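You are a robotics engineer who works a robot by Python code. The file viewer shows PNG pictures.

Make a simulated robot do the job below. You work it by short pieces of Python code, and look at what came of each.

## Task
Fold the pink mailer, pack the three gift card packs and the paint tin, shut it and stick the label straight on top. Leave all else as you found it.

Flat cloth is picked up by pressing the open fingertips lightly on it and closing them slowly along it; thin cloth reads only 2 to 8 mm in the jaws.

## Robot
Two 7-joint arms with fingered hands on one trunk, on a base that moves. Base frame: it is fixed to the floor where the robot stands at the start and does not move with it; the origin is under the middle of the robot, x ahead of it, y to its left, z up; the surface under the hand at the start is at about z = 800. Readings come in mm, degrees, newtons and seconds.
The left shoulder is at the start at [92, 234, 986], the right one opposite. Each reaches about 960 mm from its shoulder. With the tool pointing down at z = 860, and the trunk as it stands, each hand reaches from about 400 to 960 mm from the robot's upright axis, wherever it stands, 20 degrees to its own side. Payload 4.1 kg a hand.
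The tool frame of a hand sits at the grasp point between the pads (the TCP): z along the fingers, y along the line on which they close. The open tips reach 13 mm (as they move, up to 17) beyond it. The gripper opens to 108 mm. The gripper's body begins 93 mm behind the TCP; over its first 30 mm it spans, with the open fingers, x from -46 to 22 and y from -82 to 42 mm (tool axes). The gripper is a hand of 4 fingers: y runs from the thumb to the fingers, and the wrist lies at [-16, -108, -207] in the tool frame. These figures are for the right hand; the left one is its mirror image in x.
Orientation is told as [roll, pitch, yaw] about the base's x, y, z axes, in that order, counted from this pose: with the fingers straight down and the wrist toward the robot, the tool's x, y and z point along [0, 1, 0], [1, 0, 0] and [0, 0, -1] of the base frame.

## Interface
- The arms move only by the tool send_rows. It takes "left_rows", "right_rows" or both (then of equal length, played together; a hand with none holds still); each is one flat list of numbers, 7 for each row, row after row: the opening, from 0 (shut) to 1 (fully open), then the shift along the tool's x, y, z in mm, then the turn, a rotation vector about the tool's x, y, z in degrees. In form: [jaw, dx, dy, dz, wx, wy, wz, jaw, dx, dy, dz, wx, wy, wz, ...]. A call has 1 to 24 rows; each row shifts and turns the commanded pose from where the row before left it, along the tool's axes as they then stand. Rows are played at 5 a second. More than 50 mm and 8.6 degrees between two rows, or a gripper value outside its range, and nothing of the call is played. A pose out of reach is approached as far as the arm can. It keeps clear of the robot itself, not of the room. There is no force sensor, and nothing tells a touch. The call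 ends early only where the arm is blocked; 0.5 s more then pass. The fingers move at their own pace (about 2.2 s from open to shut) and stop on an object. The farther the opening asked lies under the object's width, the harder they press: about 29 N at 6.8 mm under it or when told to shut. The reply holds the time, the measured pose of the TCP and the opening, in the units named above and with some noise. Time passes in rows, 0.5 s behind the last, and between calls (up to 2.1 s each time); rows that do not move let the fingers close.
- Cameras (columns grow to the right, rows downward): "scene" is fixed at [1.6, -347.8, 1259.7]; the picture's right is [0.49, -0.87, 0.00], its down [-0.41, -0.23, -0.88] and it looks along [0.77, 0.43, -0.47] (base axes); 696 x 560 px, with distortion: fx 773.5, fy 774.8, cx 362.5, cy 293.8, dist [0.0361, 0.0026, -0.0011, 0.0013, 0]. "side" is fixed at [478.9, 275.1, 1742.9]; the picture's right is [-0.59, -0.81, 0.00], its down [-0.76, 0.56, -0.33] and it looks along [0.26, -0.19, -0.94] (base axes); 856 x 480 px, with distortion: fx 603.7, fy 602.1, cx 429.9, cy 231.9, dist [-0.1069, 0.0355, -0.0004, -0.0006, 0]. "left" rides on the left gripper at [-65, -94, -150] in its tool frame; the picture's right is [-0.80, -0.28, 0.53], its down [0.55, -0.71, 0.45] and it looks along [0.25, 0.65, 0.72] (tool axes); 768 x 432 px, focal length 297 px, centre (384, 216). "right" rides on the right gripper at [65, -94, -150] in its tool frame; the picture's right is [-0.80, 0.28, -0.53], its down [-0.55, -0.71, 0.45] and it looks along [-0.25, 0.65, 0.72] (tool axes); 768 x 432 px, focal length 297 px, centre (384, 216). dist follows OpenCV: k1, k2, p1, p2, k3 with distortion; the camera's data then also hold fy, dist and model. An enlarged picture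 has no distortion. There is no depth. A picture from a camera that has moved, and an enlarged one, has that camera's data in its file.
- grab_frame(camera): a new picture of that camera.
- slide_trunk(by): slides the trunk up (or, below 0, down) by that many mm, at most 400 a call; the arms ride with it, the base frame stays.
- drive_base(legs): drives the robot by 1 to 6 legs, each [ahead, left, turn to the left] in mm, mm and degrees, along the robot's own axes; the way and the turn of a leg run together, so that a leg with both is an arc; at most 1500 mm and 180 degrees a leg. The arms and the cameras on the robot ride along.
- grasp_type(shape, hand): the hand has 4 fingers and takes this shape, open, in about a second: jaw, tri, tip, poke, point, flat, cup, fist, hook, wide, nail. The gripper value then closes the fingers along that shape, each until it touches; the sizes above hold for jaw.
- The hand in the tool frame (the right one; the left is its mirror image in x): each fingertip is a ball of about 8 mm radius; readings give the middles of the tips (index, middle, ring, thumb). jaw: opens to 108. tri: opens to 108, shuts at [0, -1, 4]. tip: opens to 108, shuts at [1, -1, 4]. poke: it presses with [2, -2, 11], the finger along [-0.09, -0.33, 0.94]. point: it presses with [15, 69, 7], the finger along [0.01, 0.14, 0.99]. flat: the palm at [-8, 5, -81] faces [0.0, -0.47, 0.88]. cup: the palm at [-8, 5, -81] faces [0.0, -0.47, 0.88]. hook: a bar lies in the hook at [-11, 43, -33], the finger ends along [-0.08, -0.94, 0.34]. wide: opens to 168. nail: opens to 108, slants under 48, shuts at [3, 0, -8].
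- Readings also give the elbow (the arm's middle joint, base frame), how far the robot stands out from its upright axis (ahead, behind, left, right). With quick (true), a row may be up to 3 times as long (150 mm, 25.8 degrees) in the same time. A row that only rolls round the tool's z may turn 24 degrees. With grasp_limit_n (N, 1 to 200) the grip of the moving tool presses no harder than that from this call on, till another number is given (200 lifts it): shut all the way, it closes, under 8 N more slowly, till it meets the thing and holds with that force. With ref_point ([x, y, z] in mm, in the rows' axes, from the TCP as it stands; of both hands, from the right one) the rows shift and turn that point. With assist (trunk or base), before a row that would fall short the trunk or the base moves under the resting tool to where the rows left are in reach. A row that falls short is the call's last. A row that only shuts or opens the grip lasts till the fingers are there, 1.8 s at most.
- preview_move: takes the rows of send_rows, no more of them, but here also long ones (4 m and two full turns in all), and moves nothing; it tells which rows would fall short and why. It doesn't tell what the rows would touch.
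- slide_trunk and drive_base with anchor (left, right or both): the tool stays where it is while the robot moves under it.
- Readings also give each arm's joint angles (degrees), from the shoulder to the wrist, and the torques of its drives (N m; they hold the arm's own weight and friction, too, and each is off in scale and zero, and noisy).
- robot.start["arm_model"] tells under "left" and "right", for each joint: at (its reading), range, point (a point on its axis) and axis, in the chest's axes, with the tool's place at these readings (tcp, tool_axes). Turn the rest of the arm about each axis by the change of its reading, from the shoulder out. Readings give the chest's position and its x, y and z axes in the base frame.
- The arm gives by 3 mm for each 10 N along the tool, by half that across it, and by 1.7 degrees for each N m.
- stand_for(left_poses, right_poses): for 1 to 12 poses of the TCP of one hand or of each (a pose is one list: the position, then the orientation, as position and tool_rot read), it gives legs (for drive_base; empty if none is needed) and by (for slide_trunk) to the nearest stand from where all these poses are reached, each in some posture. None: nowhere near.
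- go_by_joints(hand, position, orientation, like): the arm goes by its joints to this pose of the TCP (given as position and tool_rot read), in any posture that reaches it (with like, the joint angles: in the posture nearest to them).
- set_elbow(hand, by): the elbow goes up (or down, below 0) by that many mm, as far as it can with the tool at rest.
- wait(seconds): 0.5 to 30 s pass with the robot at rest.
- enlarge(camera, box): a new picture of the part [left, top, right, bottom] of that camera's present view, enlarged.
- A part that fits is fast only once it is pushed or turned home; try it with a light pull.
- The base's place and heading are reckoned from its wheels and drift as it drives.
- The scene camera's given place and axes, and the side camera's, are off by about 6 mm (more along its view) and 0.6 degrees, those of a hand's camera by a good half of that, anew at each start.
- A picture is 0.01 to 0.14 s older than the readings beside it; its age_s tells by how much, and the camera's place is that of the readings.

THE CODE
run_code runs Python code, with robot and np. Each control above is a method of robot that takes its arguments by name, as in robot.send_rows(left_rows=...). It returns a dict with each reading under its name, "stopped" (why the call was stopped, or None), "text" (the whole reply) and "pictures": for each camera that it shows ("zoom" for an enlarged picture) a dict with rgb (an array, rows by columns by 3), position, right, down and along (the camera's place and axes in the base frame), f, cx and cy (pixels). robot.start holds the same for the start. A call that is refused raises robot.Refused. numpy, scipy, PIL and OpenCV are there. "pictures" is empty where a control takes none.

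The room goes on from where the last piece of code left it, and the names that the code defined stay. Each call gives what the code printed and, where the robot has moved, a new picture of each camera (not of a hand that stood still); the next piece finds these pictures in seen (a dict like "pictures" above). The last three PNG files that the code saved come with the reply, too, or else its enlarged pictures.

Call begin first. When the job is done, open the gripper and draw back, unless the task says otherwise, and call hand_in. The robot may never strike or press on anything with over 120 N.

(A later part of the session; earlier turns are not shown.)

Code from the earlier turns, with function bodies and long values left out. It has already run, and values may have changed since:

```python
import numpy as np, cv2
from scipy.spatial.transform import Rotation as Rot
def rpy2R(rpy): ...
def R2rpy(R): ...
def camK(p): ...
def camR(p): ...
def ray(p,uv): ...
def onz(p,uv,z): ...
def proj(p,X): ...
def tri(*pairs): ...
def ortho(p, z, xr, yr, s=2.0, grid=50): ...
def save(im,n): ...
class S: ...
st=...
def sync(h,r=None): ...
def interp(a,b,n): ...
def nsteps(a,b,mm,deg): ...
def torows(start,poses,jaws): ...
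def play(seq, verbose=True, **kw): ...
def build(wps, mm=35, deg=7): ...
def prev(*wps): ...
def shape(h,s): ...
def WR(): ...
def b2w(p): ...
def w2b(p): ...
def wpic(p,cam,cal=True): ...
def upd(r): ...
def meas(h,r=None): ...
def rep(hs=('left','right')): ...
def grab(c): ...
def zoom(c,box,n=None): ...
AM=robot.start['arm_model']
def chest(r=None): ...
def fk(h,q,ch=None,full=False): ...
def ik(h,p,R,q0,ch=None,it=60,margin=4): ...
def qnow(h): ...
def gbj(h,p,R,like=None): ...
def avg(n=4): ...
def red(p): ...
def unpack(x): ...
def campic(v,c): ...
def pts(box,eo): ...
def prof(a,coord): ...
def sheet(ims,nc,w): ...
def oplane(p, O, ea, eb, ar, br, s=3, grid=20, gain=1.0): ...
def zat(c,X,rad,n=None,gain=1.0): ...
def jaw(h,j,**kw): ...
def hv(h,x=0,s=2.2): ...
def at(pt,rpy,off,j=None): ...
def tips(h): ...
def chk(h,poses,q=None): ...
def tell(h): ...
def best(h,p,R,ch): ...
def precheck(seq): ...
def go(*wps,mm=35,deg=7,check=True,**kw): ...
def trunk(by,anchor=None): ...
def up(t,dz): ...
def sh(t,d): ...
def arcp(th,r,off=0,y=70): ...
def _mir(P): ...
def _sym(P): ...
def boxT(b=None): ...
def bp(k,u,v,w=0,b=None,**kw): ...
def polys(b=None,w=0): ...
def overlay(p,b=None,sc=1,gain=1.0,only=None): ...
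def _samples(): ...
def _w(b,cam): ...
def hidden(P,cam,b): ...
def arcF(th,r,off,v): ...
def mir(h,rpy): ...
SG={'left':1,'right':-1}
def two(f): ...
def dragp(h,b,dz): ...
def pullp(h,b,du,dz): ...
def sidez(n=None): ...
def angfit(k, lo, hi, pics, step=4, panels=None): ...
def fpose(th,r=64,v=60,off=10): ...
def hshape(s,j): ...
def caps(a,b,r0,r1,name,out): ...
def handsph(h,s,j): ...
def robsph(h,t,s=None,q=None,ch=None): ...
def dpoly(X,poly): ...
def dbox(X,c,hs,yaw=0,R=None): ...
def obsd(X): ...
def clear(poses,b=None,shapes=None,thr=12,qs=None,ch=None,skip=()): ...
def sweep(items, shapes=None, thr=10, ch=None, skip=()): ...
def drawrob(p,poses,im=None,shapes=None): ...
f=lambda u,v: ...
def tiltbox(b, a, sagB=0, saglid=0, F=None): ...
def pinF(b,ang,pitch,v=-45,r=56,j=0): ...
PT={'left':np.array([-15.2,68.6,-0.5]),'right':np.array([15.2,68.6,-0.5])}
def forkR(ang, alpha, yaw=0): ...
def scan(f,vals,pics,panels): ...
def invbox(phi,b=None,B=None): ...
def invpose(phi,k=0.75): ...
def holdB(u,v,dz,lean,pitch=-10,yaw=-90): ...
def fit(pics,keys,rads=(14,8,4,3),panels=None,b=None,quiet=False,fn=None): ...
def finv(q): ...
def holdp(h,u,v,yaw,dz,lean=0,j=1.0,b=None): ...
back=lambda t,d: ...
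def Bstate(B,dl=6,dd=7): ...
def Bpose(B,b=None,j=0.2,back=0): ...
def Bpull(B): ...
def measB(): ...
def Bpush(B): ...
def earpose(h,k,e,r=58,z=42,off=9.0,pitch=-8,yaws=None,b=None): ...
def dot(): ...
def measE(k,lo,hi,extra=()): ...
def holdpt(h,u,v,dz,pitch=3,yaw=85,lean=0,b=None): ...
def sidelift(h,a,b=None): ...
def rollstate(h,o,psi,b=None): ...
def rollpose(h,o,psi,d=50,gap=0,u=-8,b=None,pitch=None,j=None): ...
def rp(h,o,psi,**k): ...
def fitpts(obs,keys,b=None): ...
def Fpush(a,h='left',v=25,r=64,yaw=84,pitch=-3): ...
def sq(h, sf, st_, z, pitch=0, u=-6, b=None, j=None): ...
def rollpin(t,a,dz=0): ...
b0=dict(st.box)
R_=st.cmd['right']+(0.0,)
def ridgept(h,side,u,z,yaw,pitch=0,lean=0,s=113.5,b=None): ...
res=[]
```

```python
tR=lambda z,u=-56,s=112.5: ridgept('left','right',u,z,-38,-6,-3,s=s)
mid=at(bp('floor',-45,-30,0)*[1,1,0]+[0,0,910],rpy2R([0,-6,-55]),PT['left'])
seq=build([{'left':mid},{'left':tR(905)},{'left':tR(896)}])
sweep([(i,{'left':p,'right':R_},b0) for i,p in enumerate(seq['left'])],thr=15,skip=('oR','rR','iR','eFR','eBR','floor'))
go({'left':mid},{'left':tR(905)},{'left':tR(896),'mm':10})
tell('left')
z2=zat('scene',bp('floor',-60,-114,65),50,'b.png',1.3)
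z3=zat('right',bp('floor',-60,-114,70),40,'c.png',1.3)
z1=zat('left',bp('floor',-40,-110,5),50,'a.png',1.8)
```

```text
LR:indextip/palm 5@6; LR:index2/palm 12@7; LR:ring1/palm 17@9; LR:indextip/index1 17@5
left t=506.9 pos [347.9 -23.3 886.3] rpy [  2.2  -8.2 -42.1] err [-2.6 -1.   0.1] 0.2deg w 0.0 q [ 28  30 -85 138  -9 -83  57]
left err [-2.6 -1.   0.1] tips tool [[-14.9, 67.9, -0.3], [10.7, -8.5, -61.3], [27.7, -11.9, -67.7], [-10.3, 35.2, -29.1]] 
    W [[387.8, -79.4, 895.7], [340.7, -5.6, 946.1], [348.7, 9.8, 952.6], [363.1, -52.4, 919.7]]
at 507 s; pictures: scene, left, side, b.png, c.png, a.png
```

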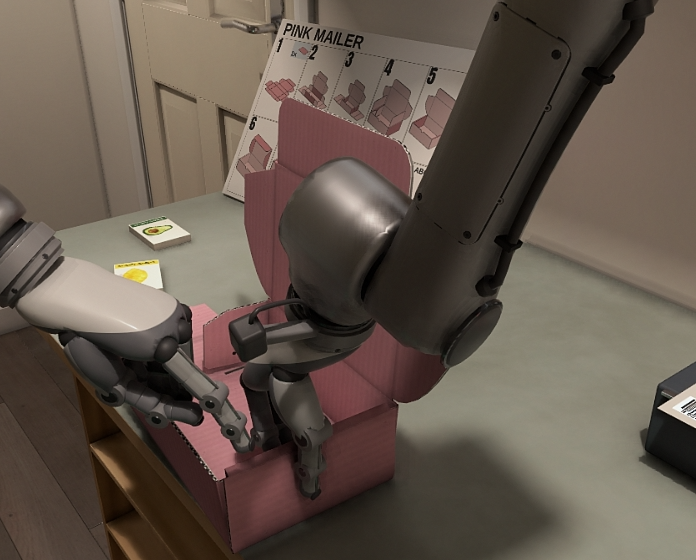

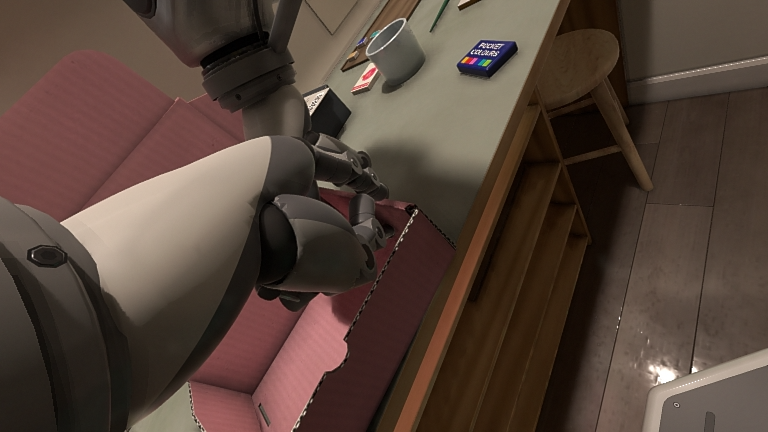

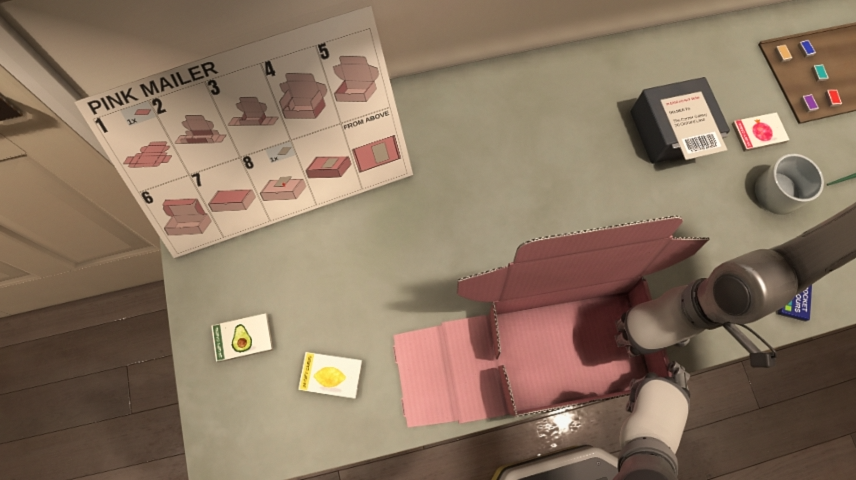

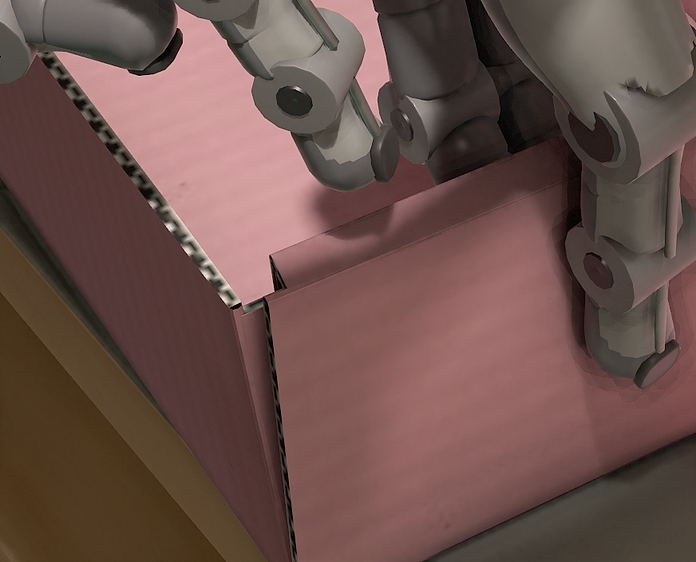

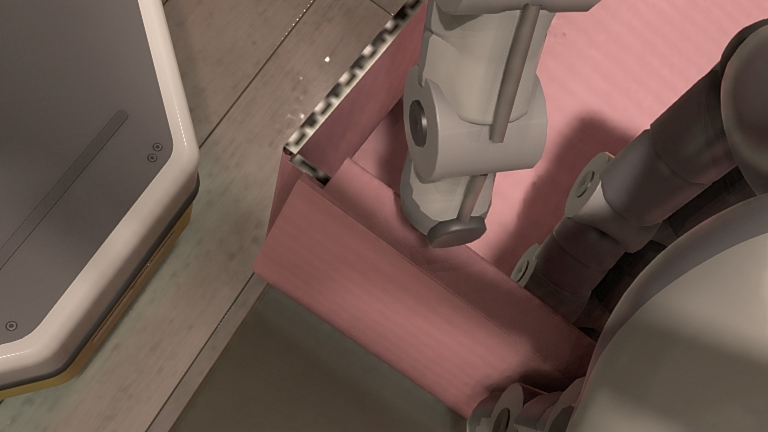

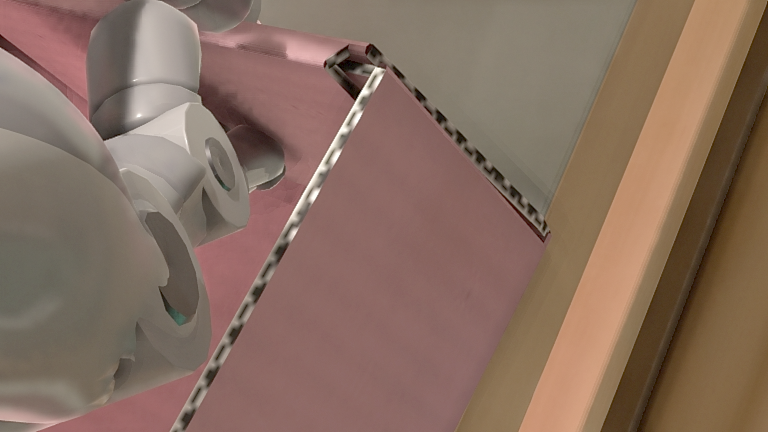

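```python
jaw('right',0.0,grasp_limit_n=3)
ims=[]
def look():
    a=zat('scene',bp('floor',-66,-114,70),22); b=zat('right',bp('floor',-66,-114,72),20); c=zat('left',bp('floor',-73,-114,68),16)
    return [cv2.resize(x['rgb'],(500,int(500*x['rgb'].shape[0]/x['rgb'].shape[1])))[:300] for x in (a,b,c)]
ims+=look()
for z in (885,882,879):
    go({'left':tR(z),'mm':3}); print(tips('left')[0], st.last['left_fingertips'][0], st.last['right_gripper_width'])
    ims+=look()
save(sheet(ims,3,500),'a.png')
```

```text
right t=507.6 pos [436.9 -85.  837.3] rpy [-0.1 15.8 88.8] err [ 0.7 -1.7 -0.3] 0.4deg w 13.3 q [  99   34 -146  113  -16   -7   99]
left t=508.9 pos [350.5 -22.6 875.2] rpy [  2.1  -8.4 -42.1] err [ 0.1 -0.4 -0. ] 0.2deg w 0.0 q [ 27  31 -85 137 -10 -81  57]
[390.  -78.  886.1] [-14.6, 67.3, -1.6] 8.0
left t=509.6 pos [348.4 -23.1 873.4] rpy [  1.9  -8.8 -42.3] err [-2.  -0.8  1.2] 0.6deg w 0.0 q [ 26  31 -85 136 -11 -80  57]
[389.1 -78.9 884.6] [-13.9, 68.6, -1.2] 7.6
left t=510.2 pos [348.5 -23.9 871.5] rpy [  2.   -9.2 -42.3] err [-2.  -1.6  2.3] 1.0deg w 0.0 q [ 26  31 -85 136 -12 -79  57]
[388.7 -81.  883.7] [-15.1, 69.2, -1.7] 6.9
at 510 s; pictures: scene, right, left, side, a.png
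```

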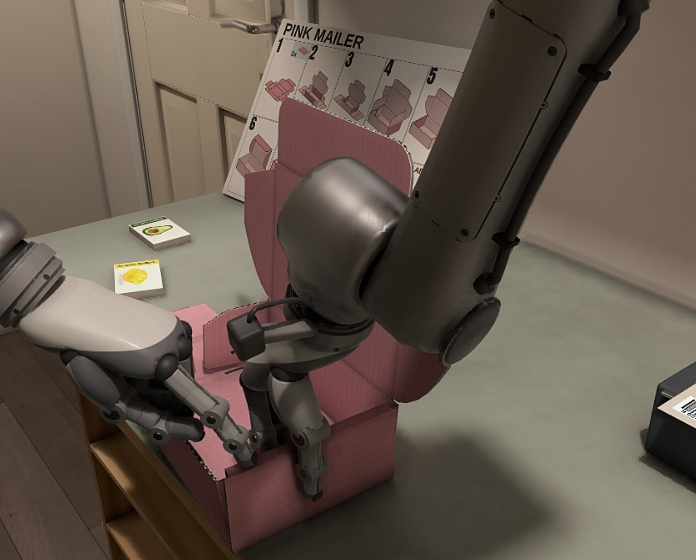

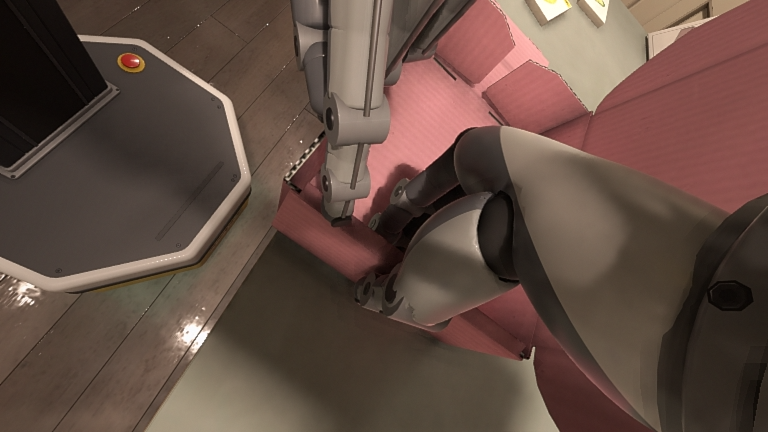

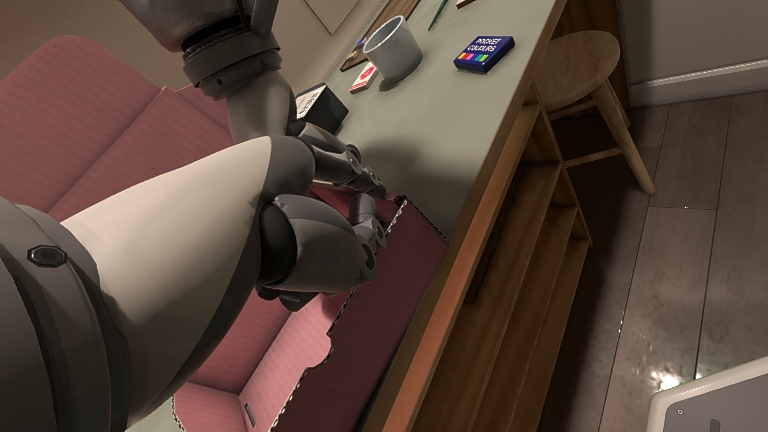

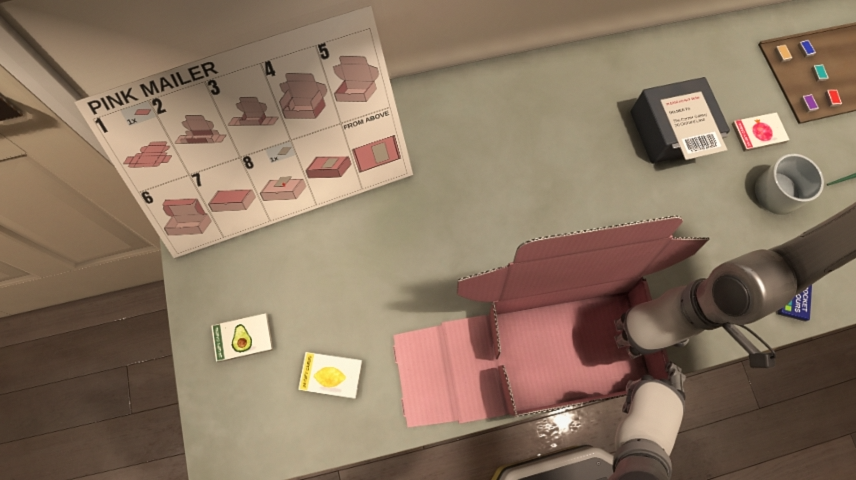

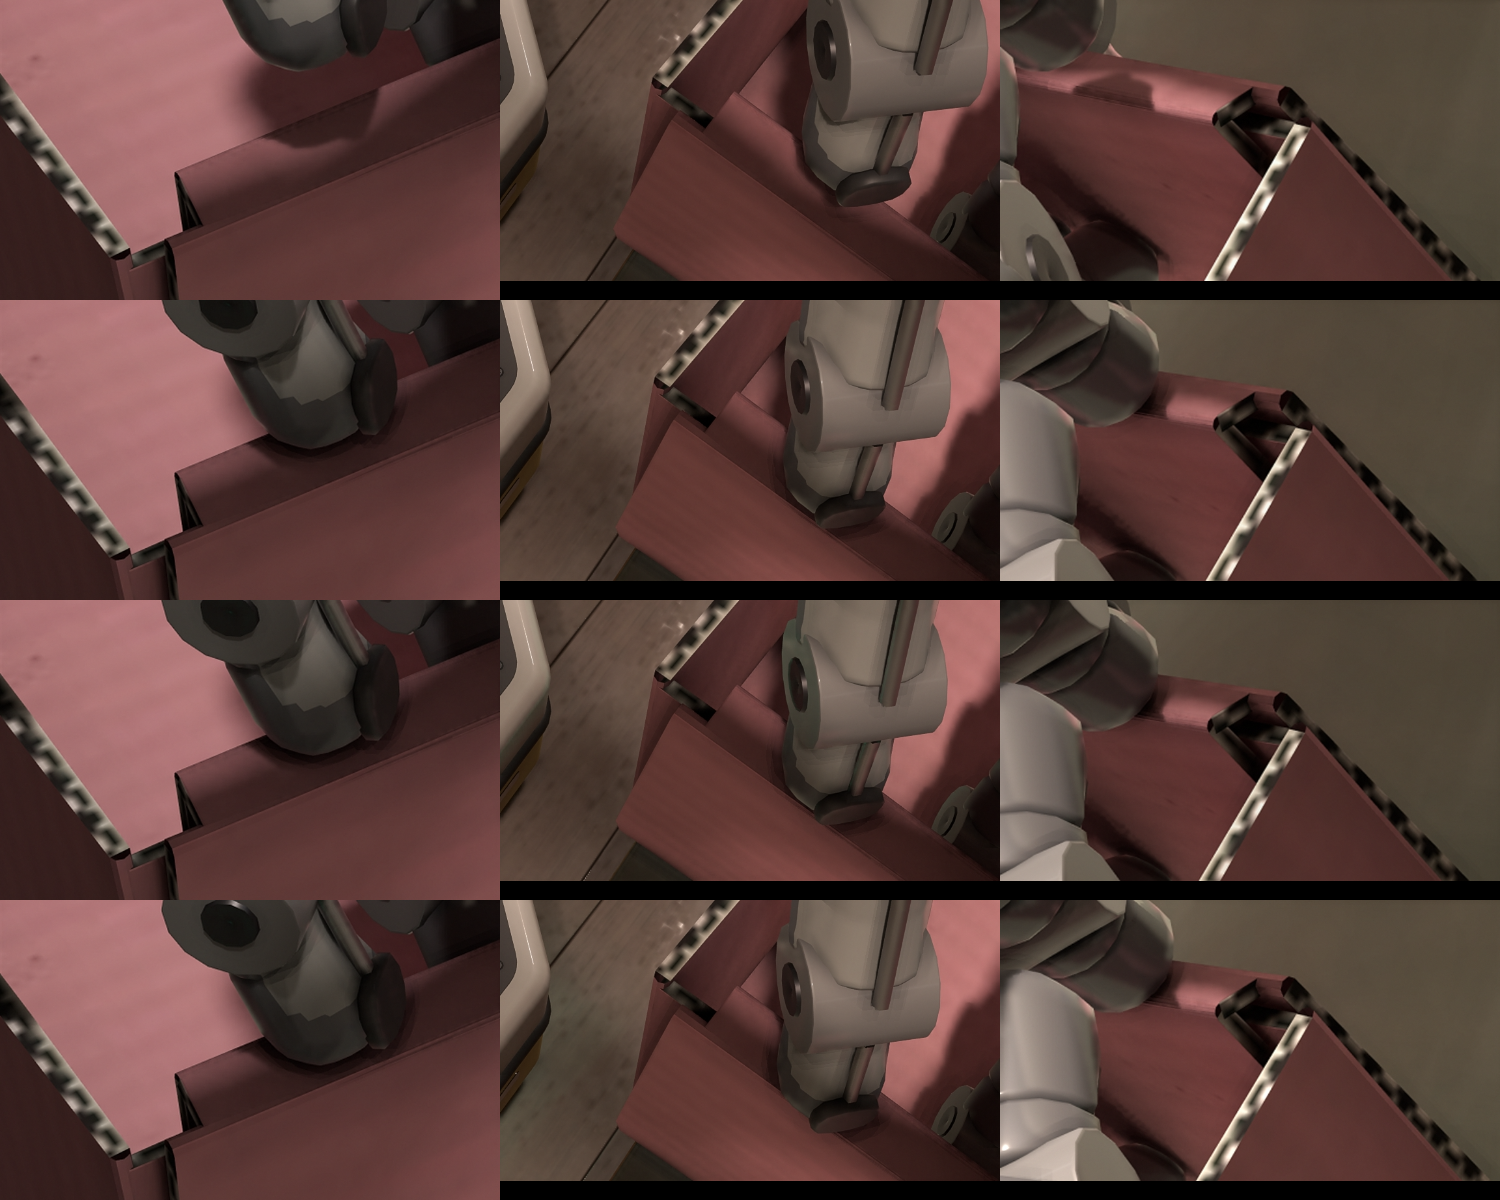

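```python
tell('right')
go({'left':tR(896),'mm':6})
tell('right'); print(st.last['right_gripper_width'])
view=at(bp('floor',-40,20,0)*[1,1,0]+[0,0,912],rpy2R([0,-8,-90]),PT['left'])
go({'left':sh(tR(905),[-10,15,0])},{'left':at(bp('floor',-62,-15,0)*[1,1,0]+[0,0,912],rpy2R([0,-6,-60]),PT['left'])},{'left':view})
z1=zat('left',bp('floor',-40,-110,5),22,'a.png',1.8)
print([k for k in st.last.keys()])
```

```text
right err [ 0.5 -1.4 -0.1] tips tool [[9.9, 13.1, 4.0], [-8.2, 12.6, 4.4], [-28.3, 10.9, 0.6], [1.4, -11.5, 3.0]] 
    W [[427.0, -73.0, 830.0], [445.1, -73.9, 829.8], [465.1, -74.9, 834.0], [435.1, -96.5, 837.8]]
left t=511.4 pos [350.2 -24.  884.8] rpy [  2.2  -8.2 -42. ] err [-0.2 -1.8 -1.4] 0.2deg w 0.0 q [ 27  30 -84 138  -9 -83  56]
right err [ 0.6 -1.5 -0.2] tips tool [[9.9, 13.1, 4.0], [-8.2, 12.6, 4.4], [-28.3, 10.9, 0.6], [1.4, -11.5, 3.0]] 
    W [[427.1, -73.2, 829.9], [445.2, -74.1, 829.7], [465.3, -75.0, 833.9], [435.2, -96.7, 837.7]]
7.3
left t=514.4 pos [429.6 120.5 902.2] rpy [  0.1  -7.9 -90. ] err [-1.1  0.6  0.2] 0.1deg w 0.0 q [  82   64 -126  124    5    3   52]
['stopped', 'text', 'time', 'left_position', 'left_tool_rot', 'left_gripper_width', 'left_shape', 'left_fingertips', 'left_joint angles', 'left_joint torques', 'left_elbow', 'right_position', 'right_tool_rot', 'right_gripper_width', 'right_shape', 'right_fingertips', 'right_joint angles', 'right_joint torques', 'right_elbow', "left joints allow a turn about the tool's z of", 'trunk travel left (down, up)', 'robot x, y, heading', 'stands out', 'chest position', 'chest axes', 'pictures']
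at 514 s; pictures: scene, left, side, a.png
```

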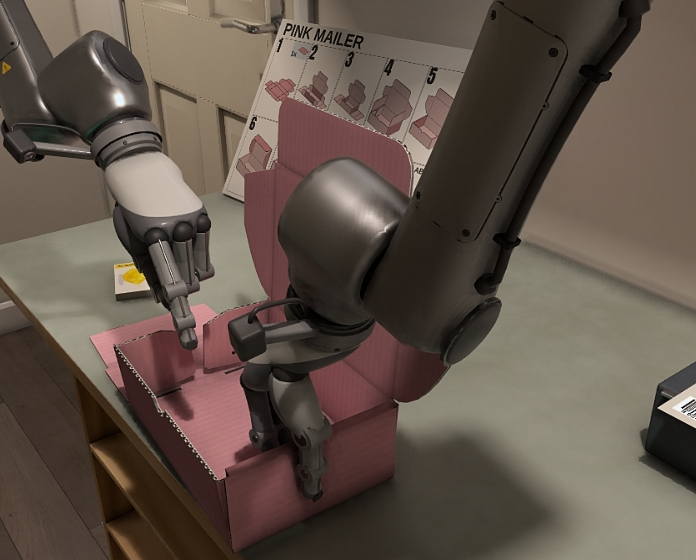

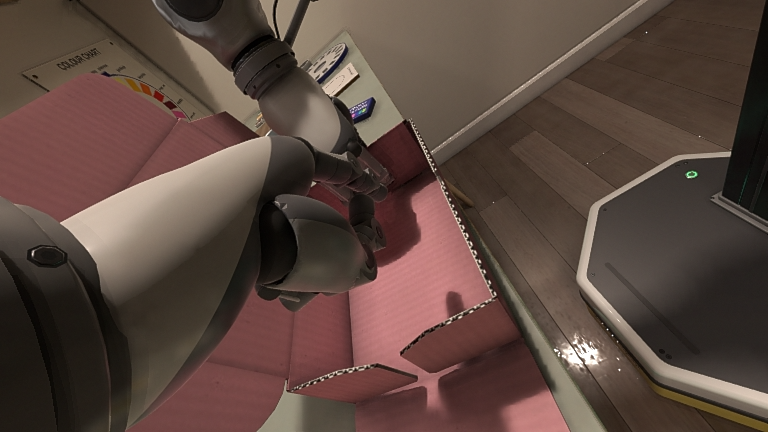

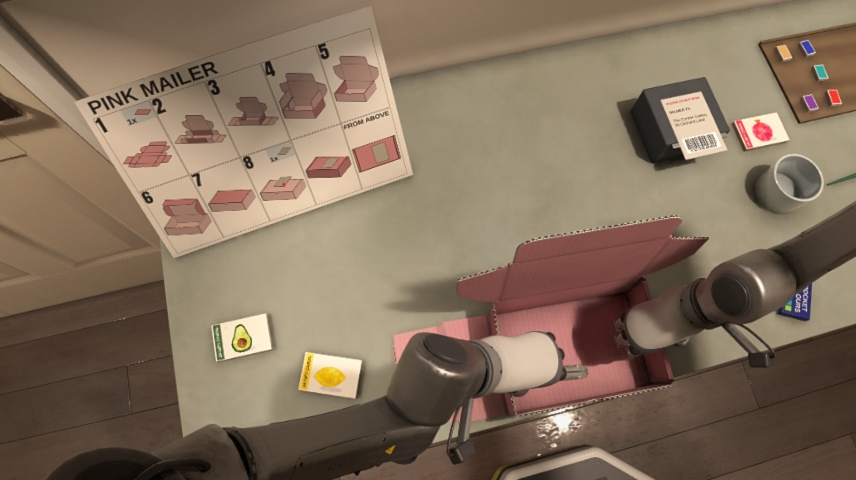

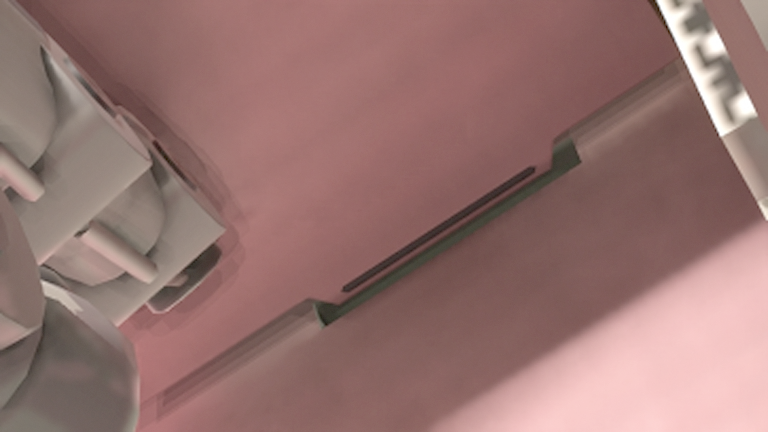

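```python
ims=[z1['rgb']]
for j in (0.10,0.13,0.17):
    jaw('right',j,verbose=False); upd(robot.wait(seconds=0.5)); print(j,st.last['right_gripper_width'],st.last['right_fingertips'])
    ims.append(zat('left',bp('floor',-40,-110,5),22)['rgb'])
g=lambda im,gn=1.8:(255*(im/255.)**(1/gn)).astype('u1')
save(sheet([g(i) for i in ims],2,768),'a.png')
```

```text
0.1 10.3 [[8.5, 14.3, 4.1], [-9.0, 13.1, 3.7], [-29.0, 11.3, -0.5], [0.0, -12.6, 2.5]]
0.13 17.7 [[9.8, 14.8, 3.9], [-10.0, 13.5, 4.2], [-27.7, 10.3, 0.0], [-0.4, -15.8, 1.2]]
0.17 18.0 [[8.8, 16.1, 4.3], [-10.0, 15.6, 4.4], [-27.5, 11.9, 0.0], [-0.3, -16.0, 1.4]]
at 518 s; pictures: scene, right, side, a.png
```

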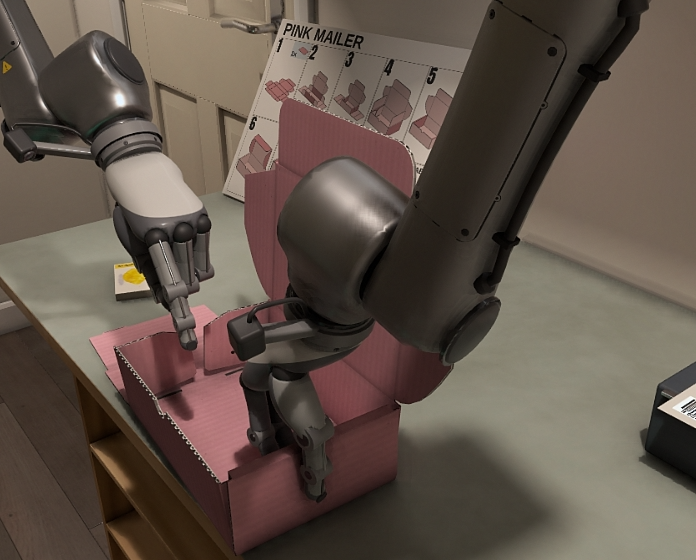

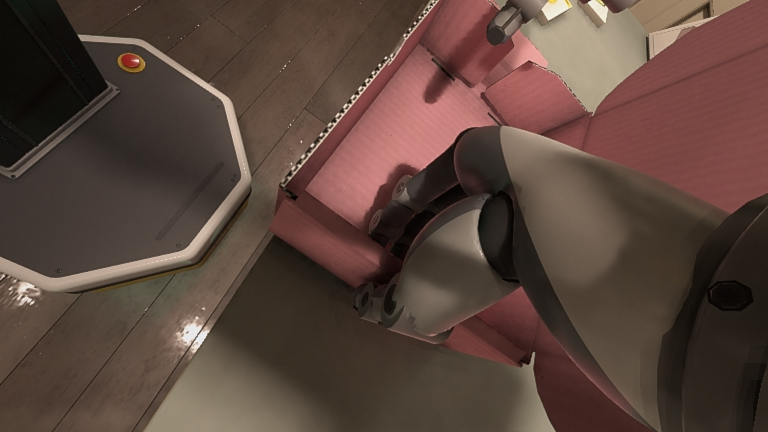

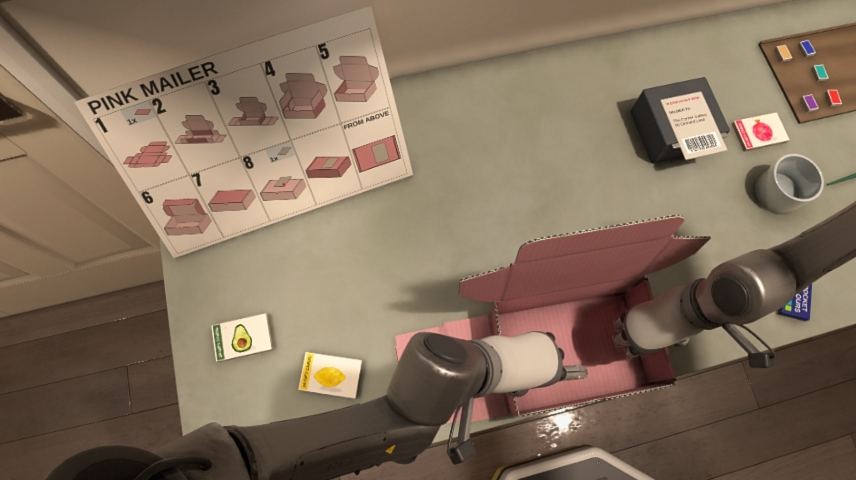

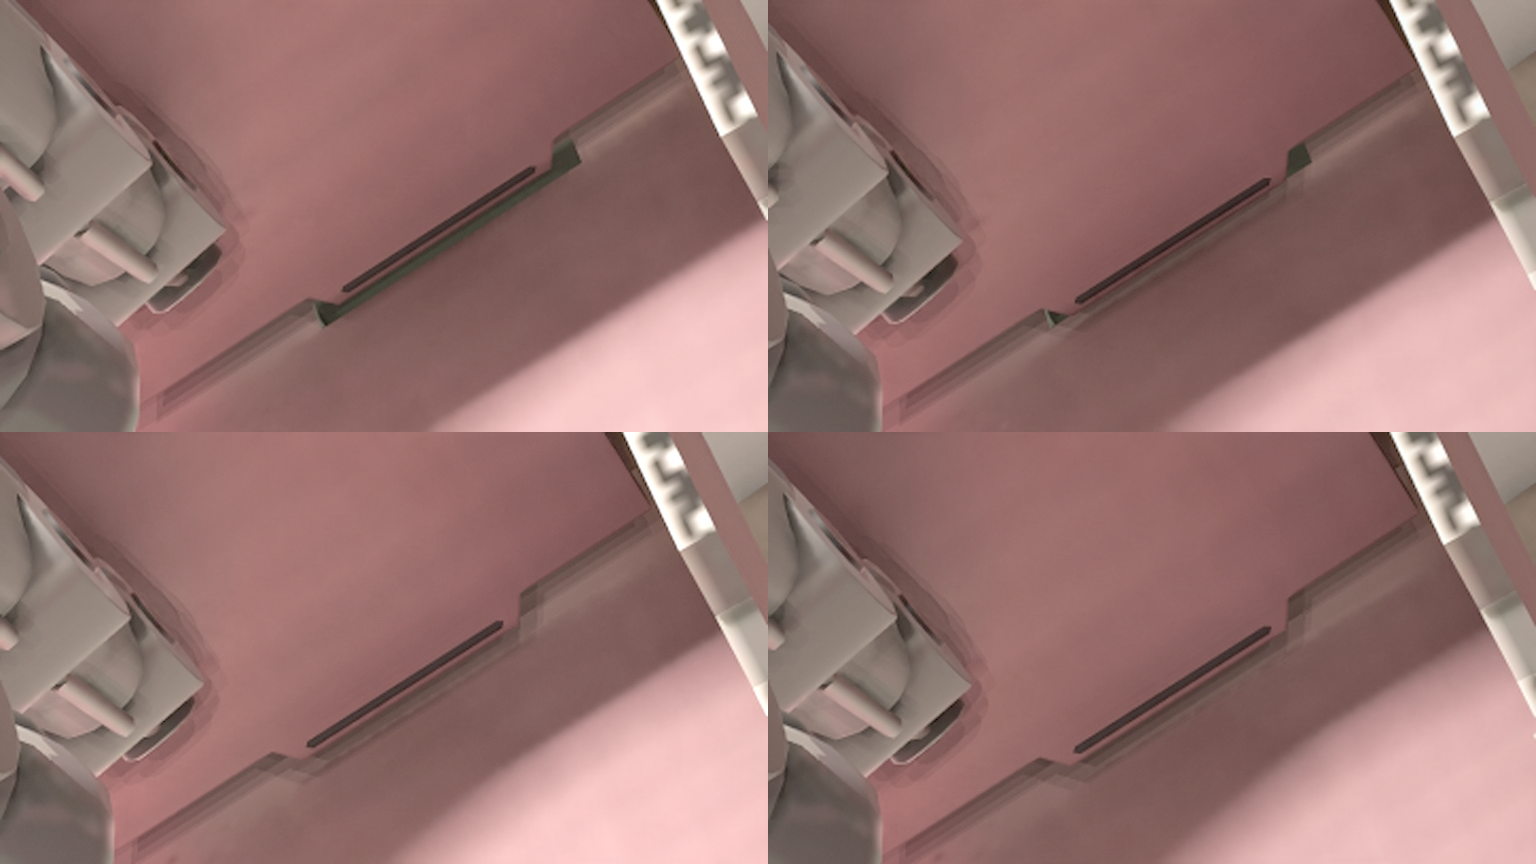

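```python
jaw('right',0.095,grasp_limit_n=4,verbose=False); upd(robot.wait(seconds=1.0)); print(st.last['right_gripper_width'],st.last['right_fingertips'])
za=zat('left',bp('floor',-40,-110,5),22)
pics=[sidez(),grab('right'),grab('scene'),grab('left')]
st.box.update(rR=70,iR=110)
fit(pics,['x','y','yaw','F','B','oR','lid'],rads=(6,4,3))
b0=dict(st.box)
save(sheet([g(za['rgb']),overlay(pics[0]),overlay(pics[1]),overlay(pics[2])],2,768),'a.png')
```

```text
16.1 [[9.5, 13.5, 3.9], [-10.0, 13.0, 4.0], [-27.7, 10.0, 0.3], [0.5, -13.8, 1.7]]
fit {'x': 454.1, 'y': 26.0, 'yaw': -4.3, 'F': 86.1, 'B': 83.4, 'oR': 89.7, 'lid': 1.8} n 774 med 0.90 {'F': 92, 'B': 6, 'oR': 59, 'lid': 0}
at 520 s; pictures: scene, side, a.png
```

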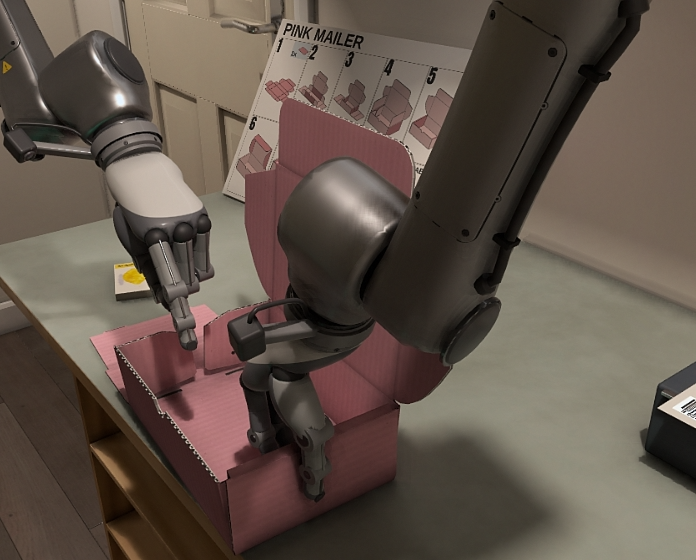

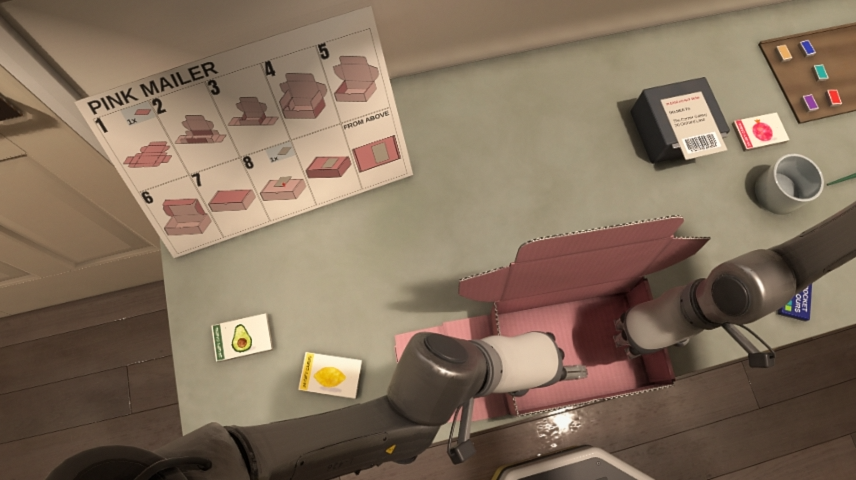

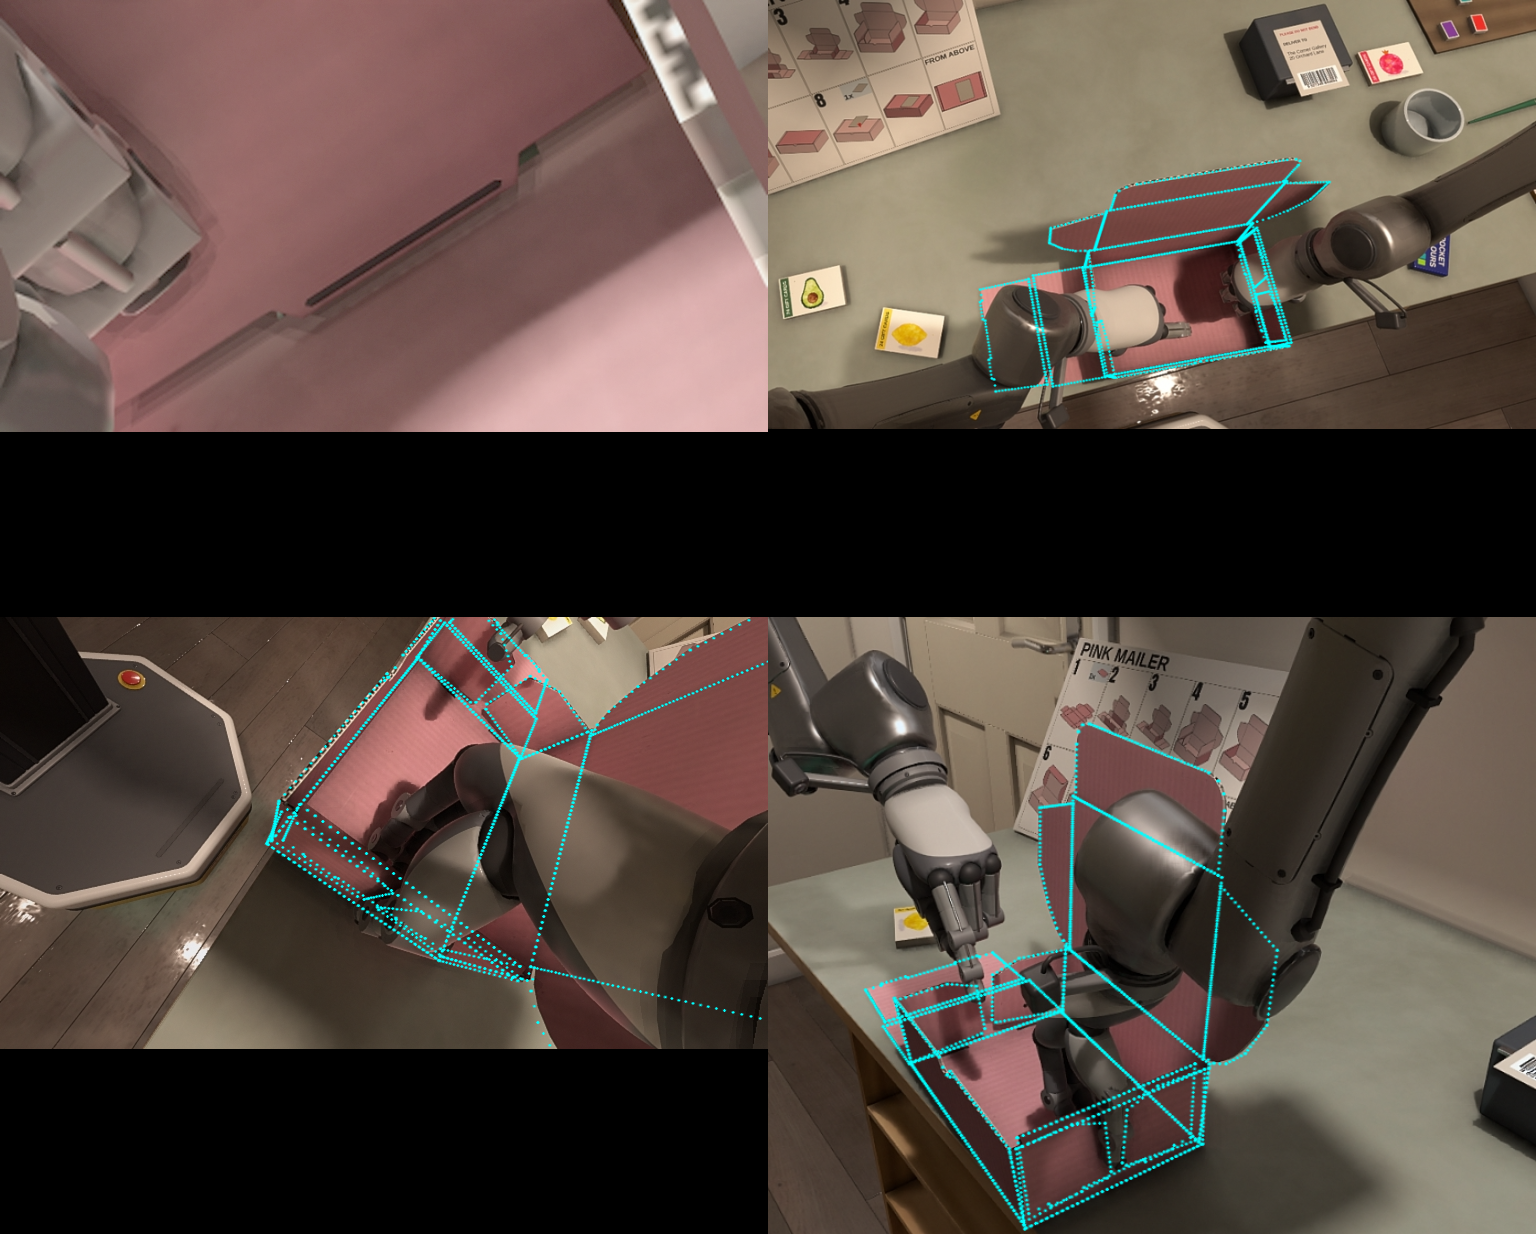

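```python
R_=st.cmd['right']+(0.1,)
tR=lambda z,u=-55,s=111.5: ridgept('left','right',u,z,-38,-6,-3,s=s)
wps=[{'left':at(bp('floor',-64,-15,0)*[1,1,0]+[0,0,912],rpy2R([0,-6,-60]),PT['left'])},{'left':sh(tR(905),[-10,20,0])},{'left':tR(895),'mm':12}]
seq=build(wps)
sweep([(i,{'left':p,'right':R_},b0) for i,p in enumerate(seq['left'])],thr=15,skip=('oR','rR','iR','eFR','eBR','floor'))
go(*wps)
ims=look()
for z in (882,878,874):
    go({'left':tR(z),'mm':4}); print(tips('left')[0], st.last['left_fingertips'][0], st.last['right_gripper_width'])
    ims+=look()
save(sheet(ims,3,500),'a.png')
```

```text
LR:ring1/palm 15@10; LR:indextip/palm 21@6; LR:index2/palm 29@7
left t=522.5 pos [351.6 -25.1 885. ] rpy [  2.4  -8.  -42.4] err [ 0.4 -1.1 -0.2] 0.5deg w 0.0 q [  53   34 -106  139   -8  -82   85]
left t=523.8 pos [351.1 -24.7 873.7] rpy [  2.1  -8.8 -42.2] err [-0.2 -0.7  1.5] 0.7deg w 0.0 q [  52   34 -107  137  -10  -80   85]
[390.9 -82.9 884.8] [-16.3, 69.5, -1.1] 10.2
left t=524.5 pos [350.7 -23.4 871.9] rpy [  2.   -9.3 -42.3] err [-0.6  0.5  3.7] 1.1deg w 0.0 q [  51   34 -107  137  -11  -80   85]
[392.1 -80.  884.4] [-13.9, 69.8, -1.7] 10.3
left t=525.2 pos [351.9 -24.1 870. ] rpy [  1.9 -10.  -42.2] err [ 0.7 -0.2  5.8] 1.8deg w 0.0 q [  50   34 -107  136  -13  -79   85]
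[392.5 -81.2 883.5] [-15.0, 69.7, -1.9] 10.1
at 525 s; pictures: scene, right, left, side, a.png
```

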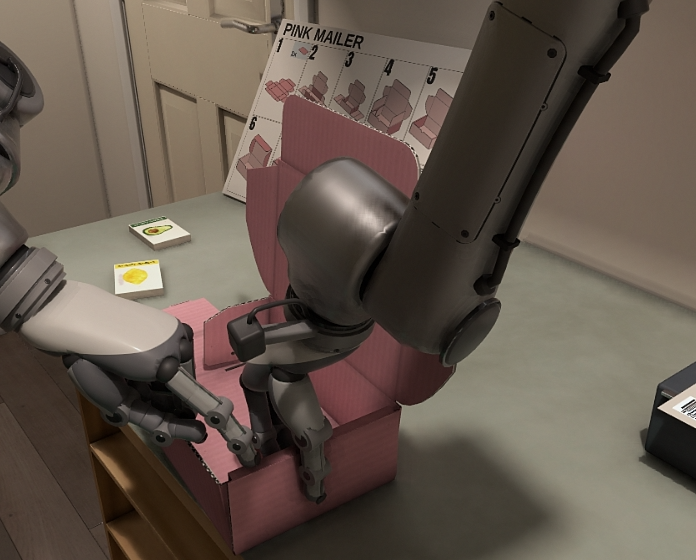

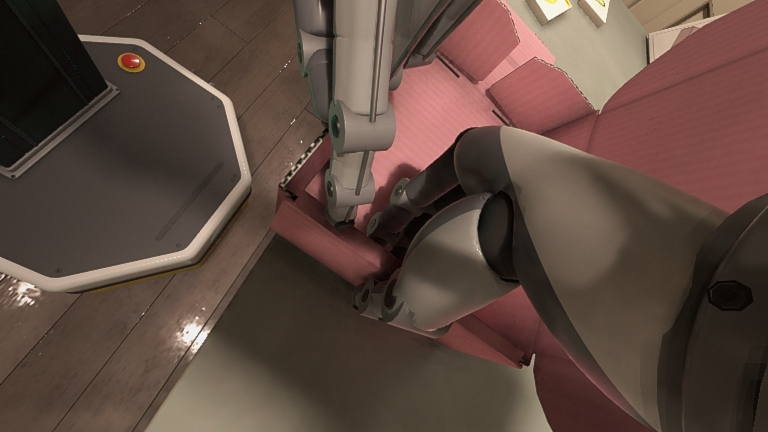

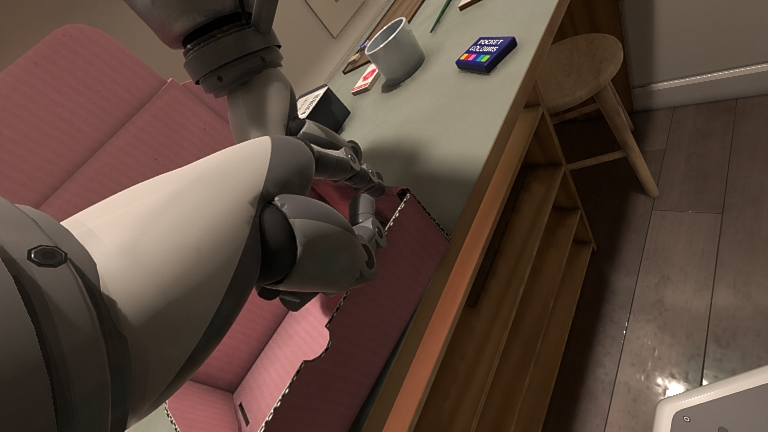

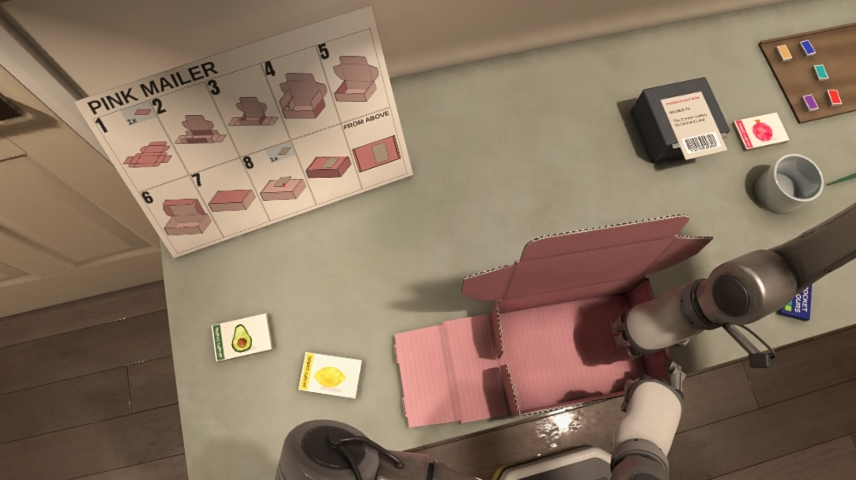

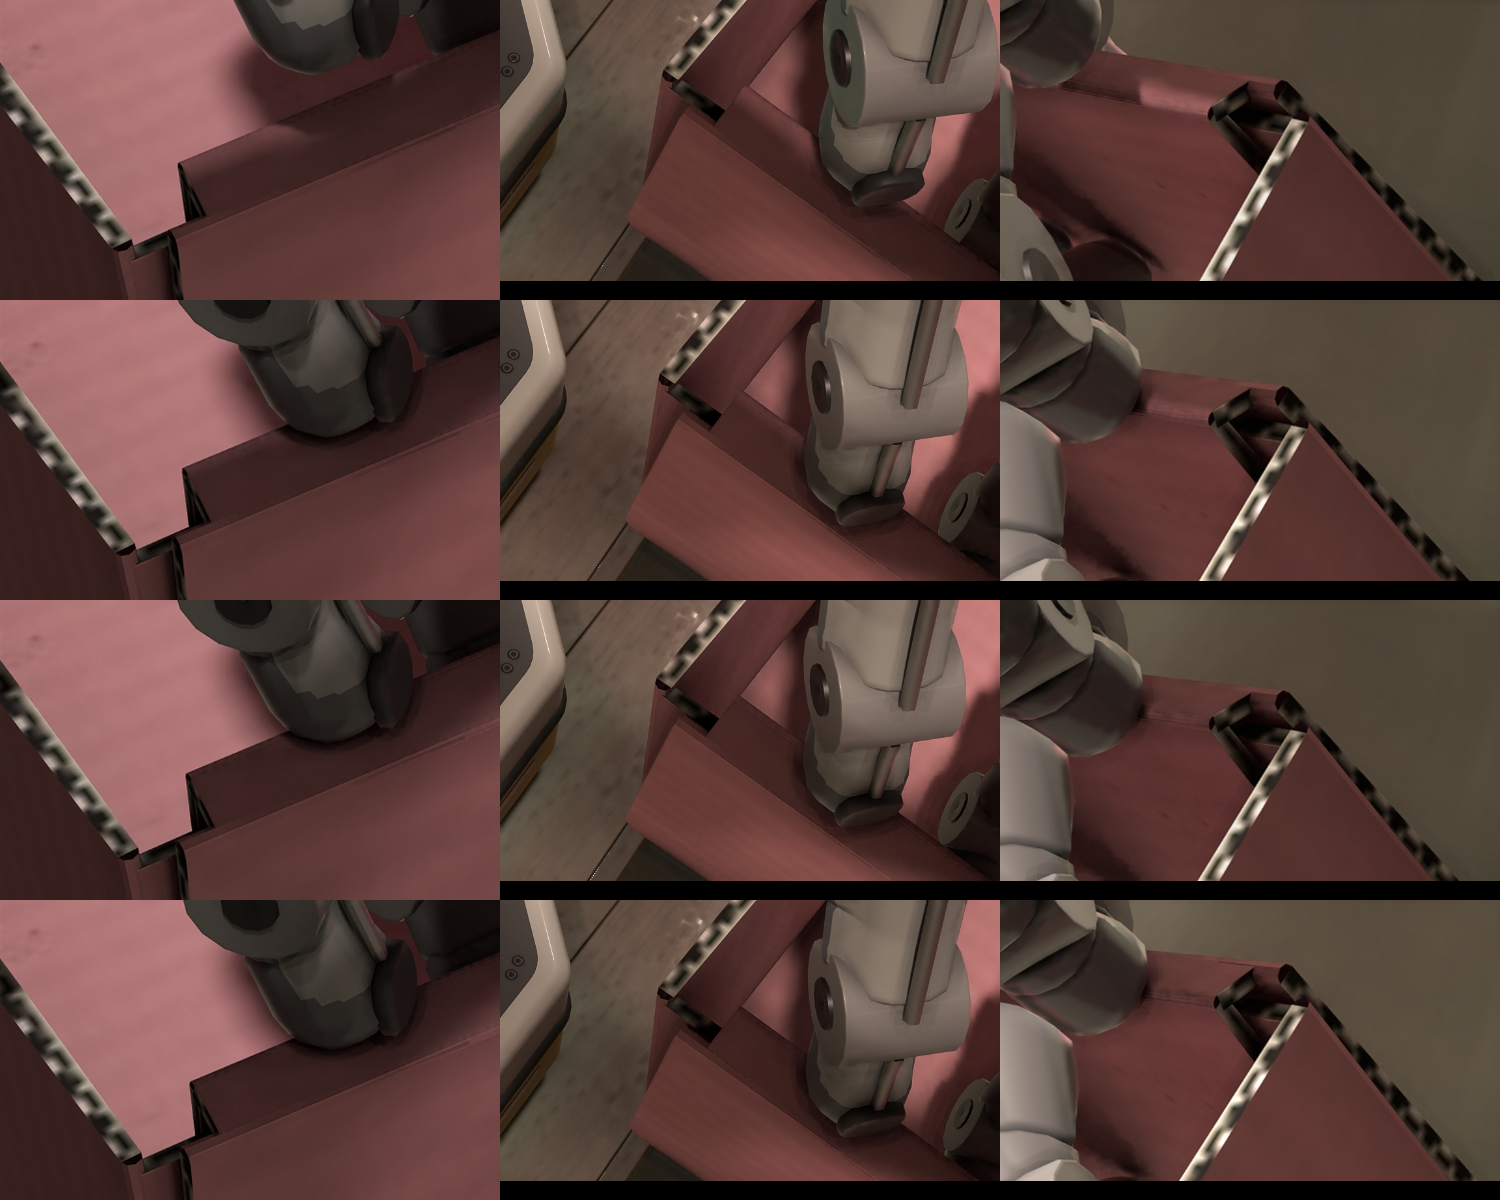

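```python
ims=look()
jaw('right',0.0,grasp_limit_n=10,verbose=False); upd(robot.wait(seconds=1.0)); print(st.last['right_gripper_width'],st.last['right_fingertips']); rep()
ims+=look()
save(sheet(ims,3,500),'a.png')
z=zat('side',bp('floor',0,-110,0),90,'b.png',1.8)
```

```text
9.2 [[9.5, 12.1, 4.1], [-10.3, 11.3, 3.7], [-27.0, 13.5, 0.1], [-0.1, -12.9, 2.8]]
left t=527.3 pos [351.5 -24.3 870.5] rpy [  1.8 -10.4 -42.1] err [ 0.3 -0.3  6.3] 2.2deg w 103.6 q [  50   35 -107  136  -13  -79   85]
right t=527.3 pos [436.2 -85.4 838.5] rpy [-0.1 15.8 89. ] err [-0.  -2.1  0.9] 0.3deg w 9.2 q [ 100   34 -146  113  -16   -6   99]
at 527 s; pictures: scene, left, side, a.png, b.png
```

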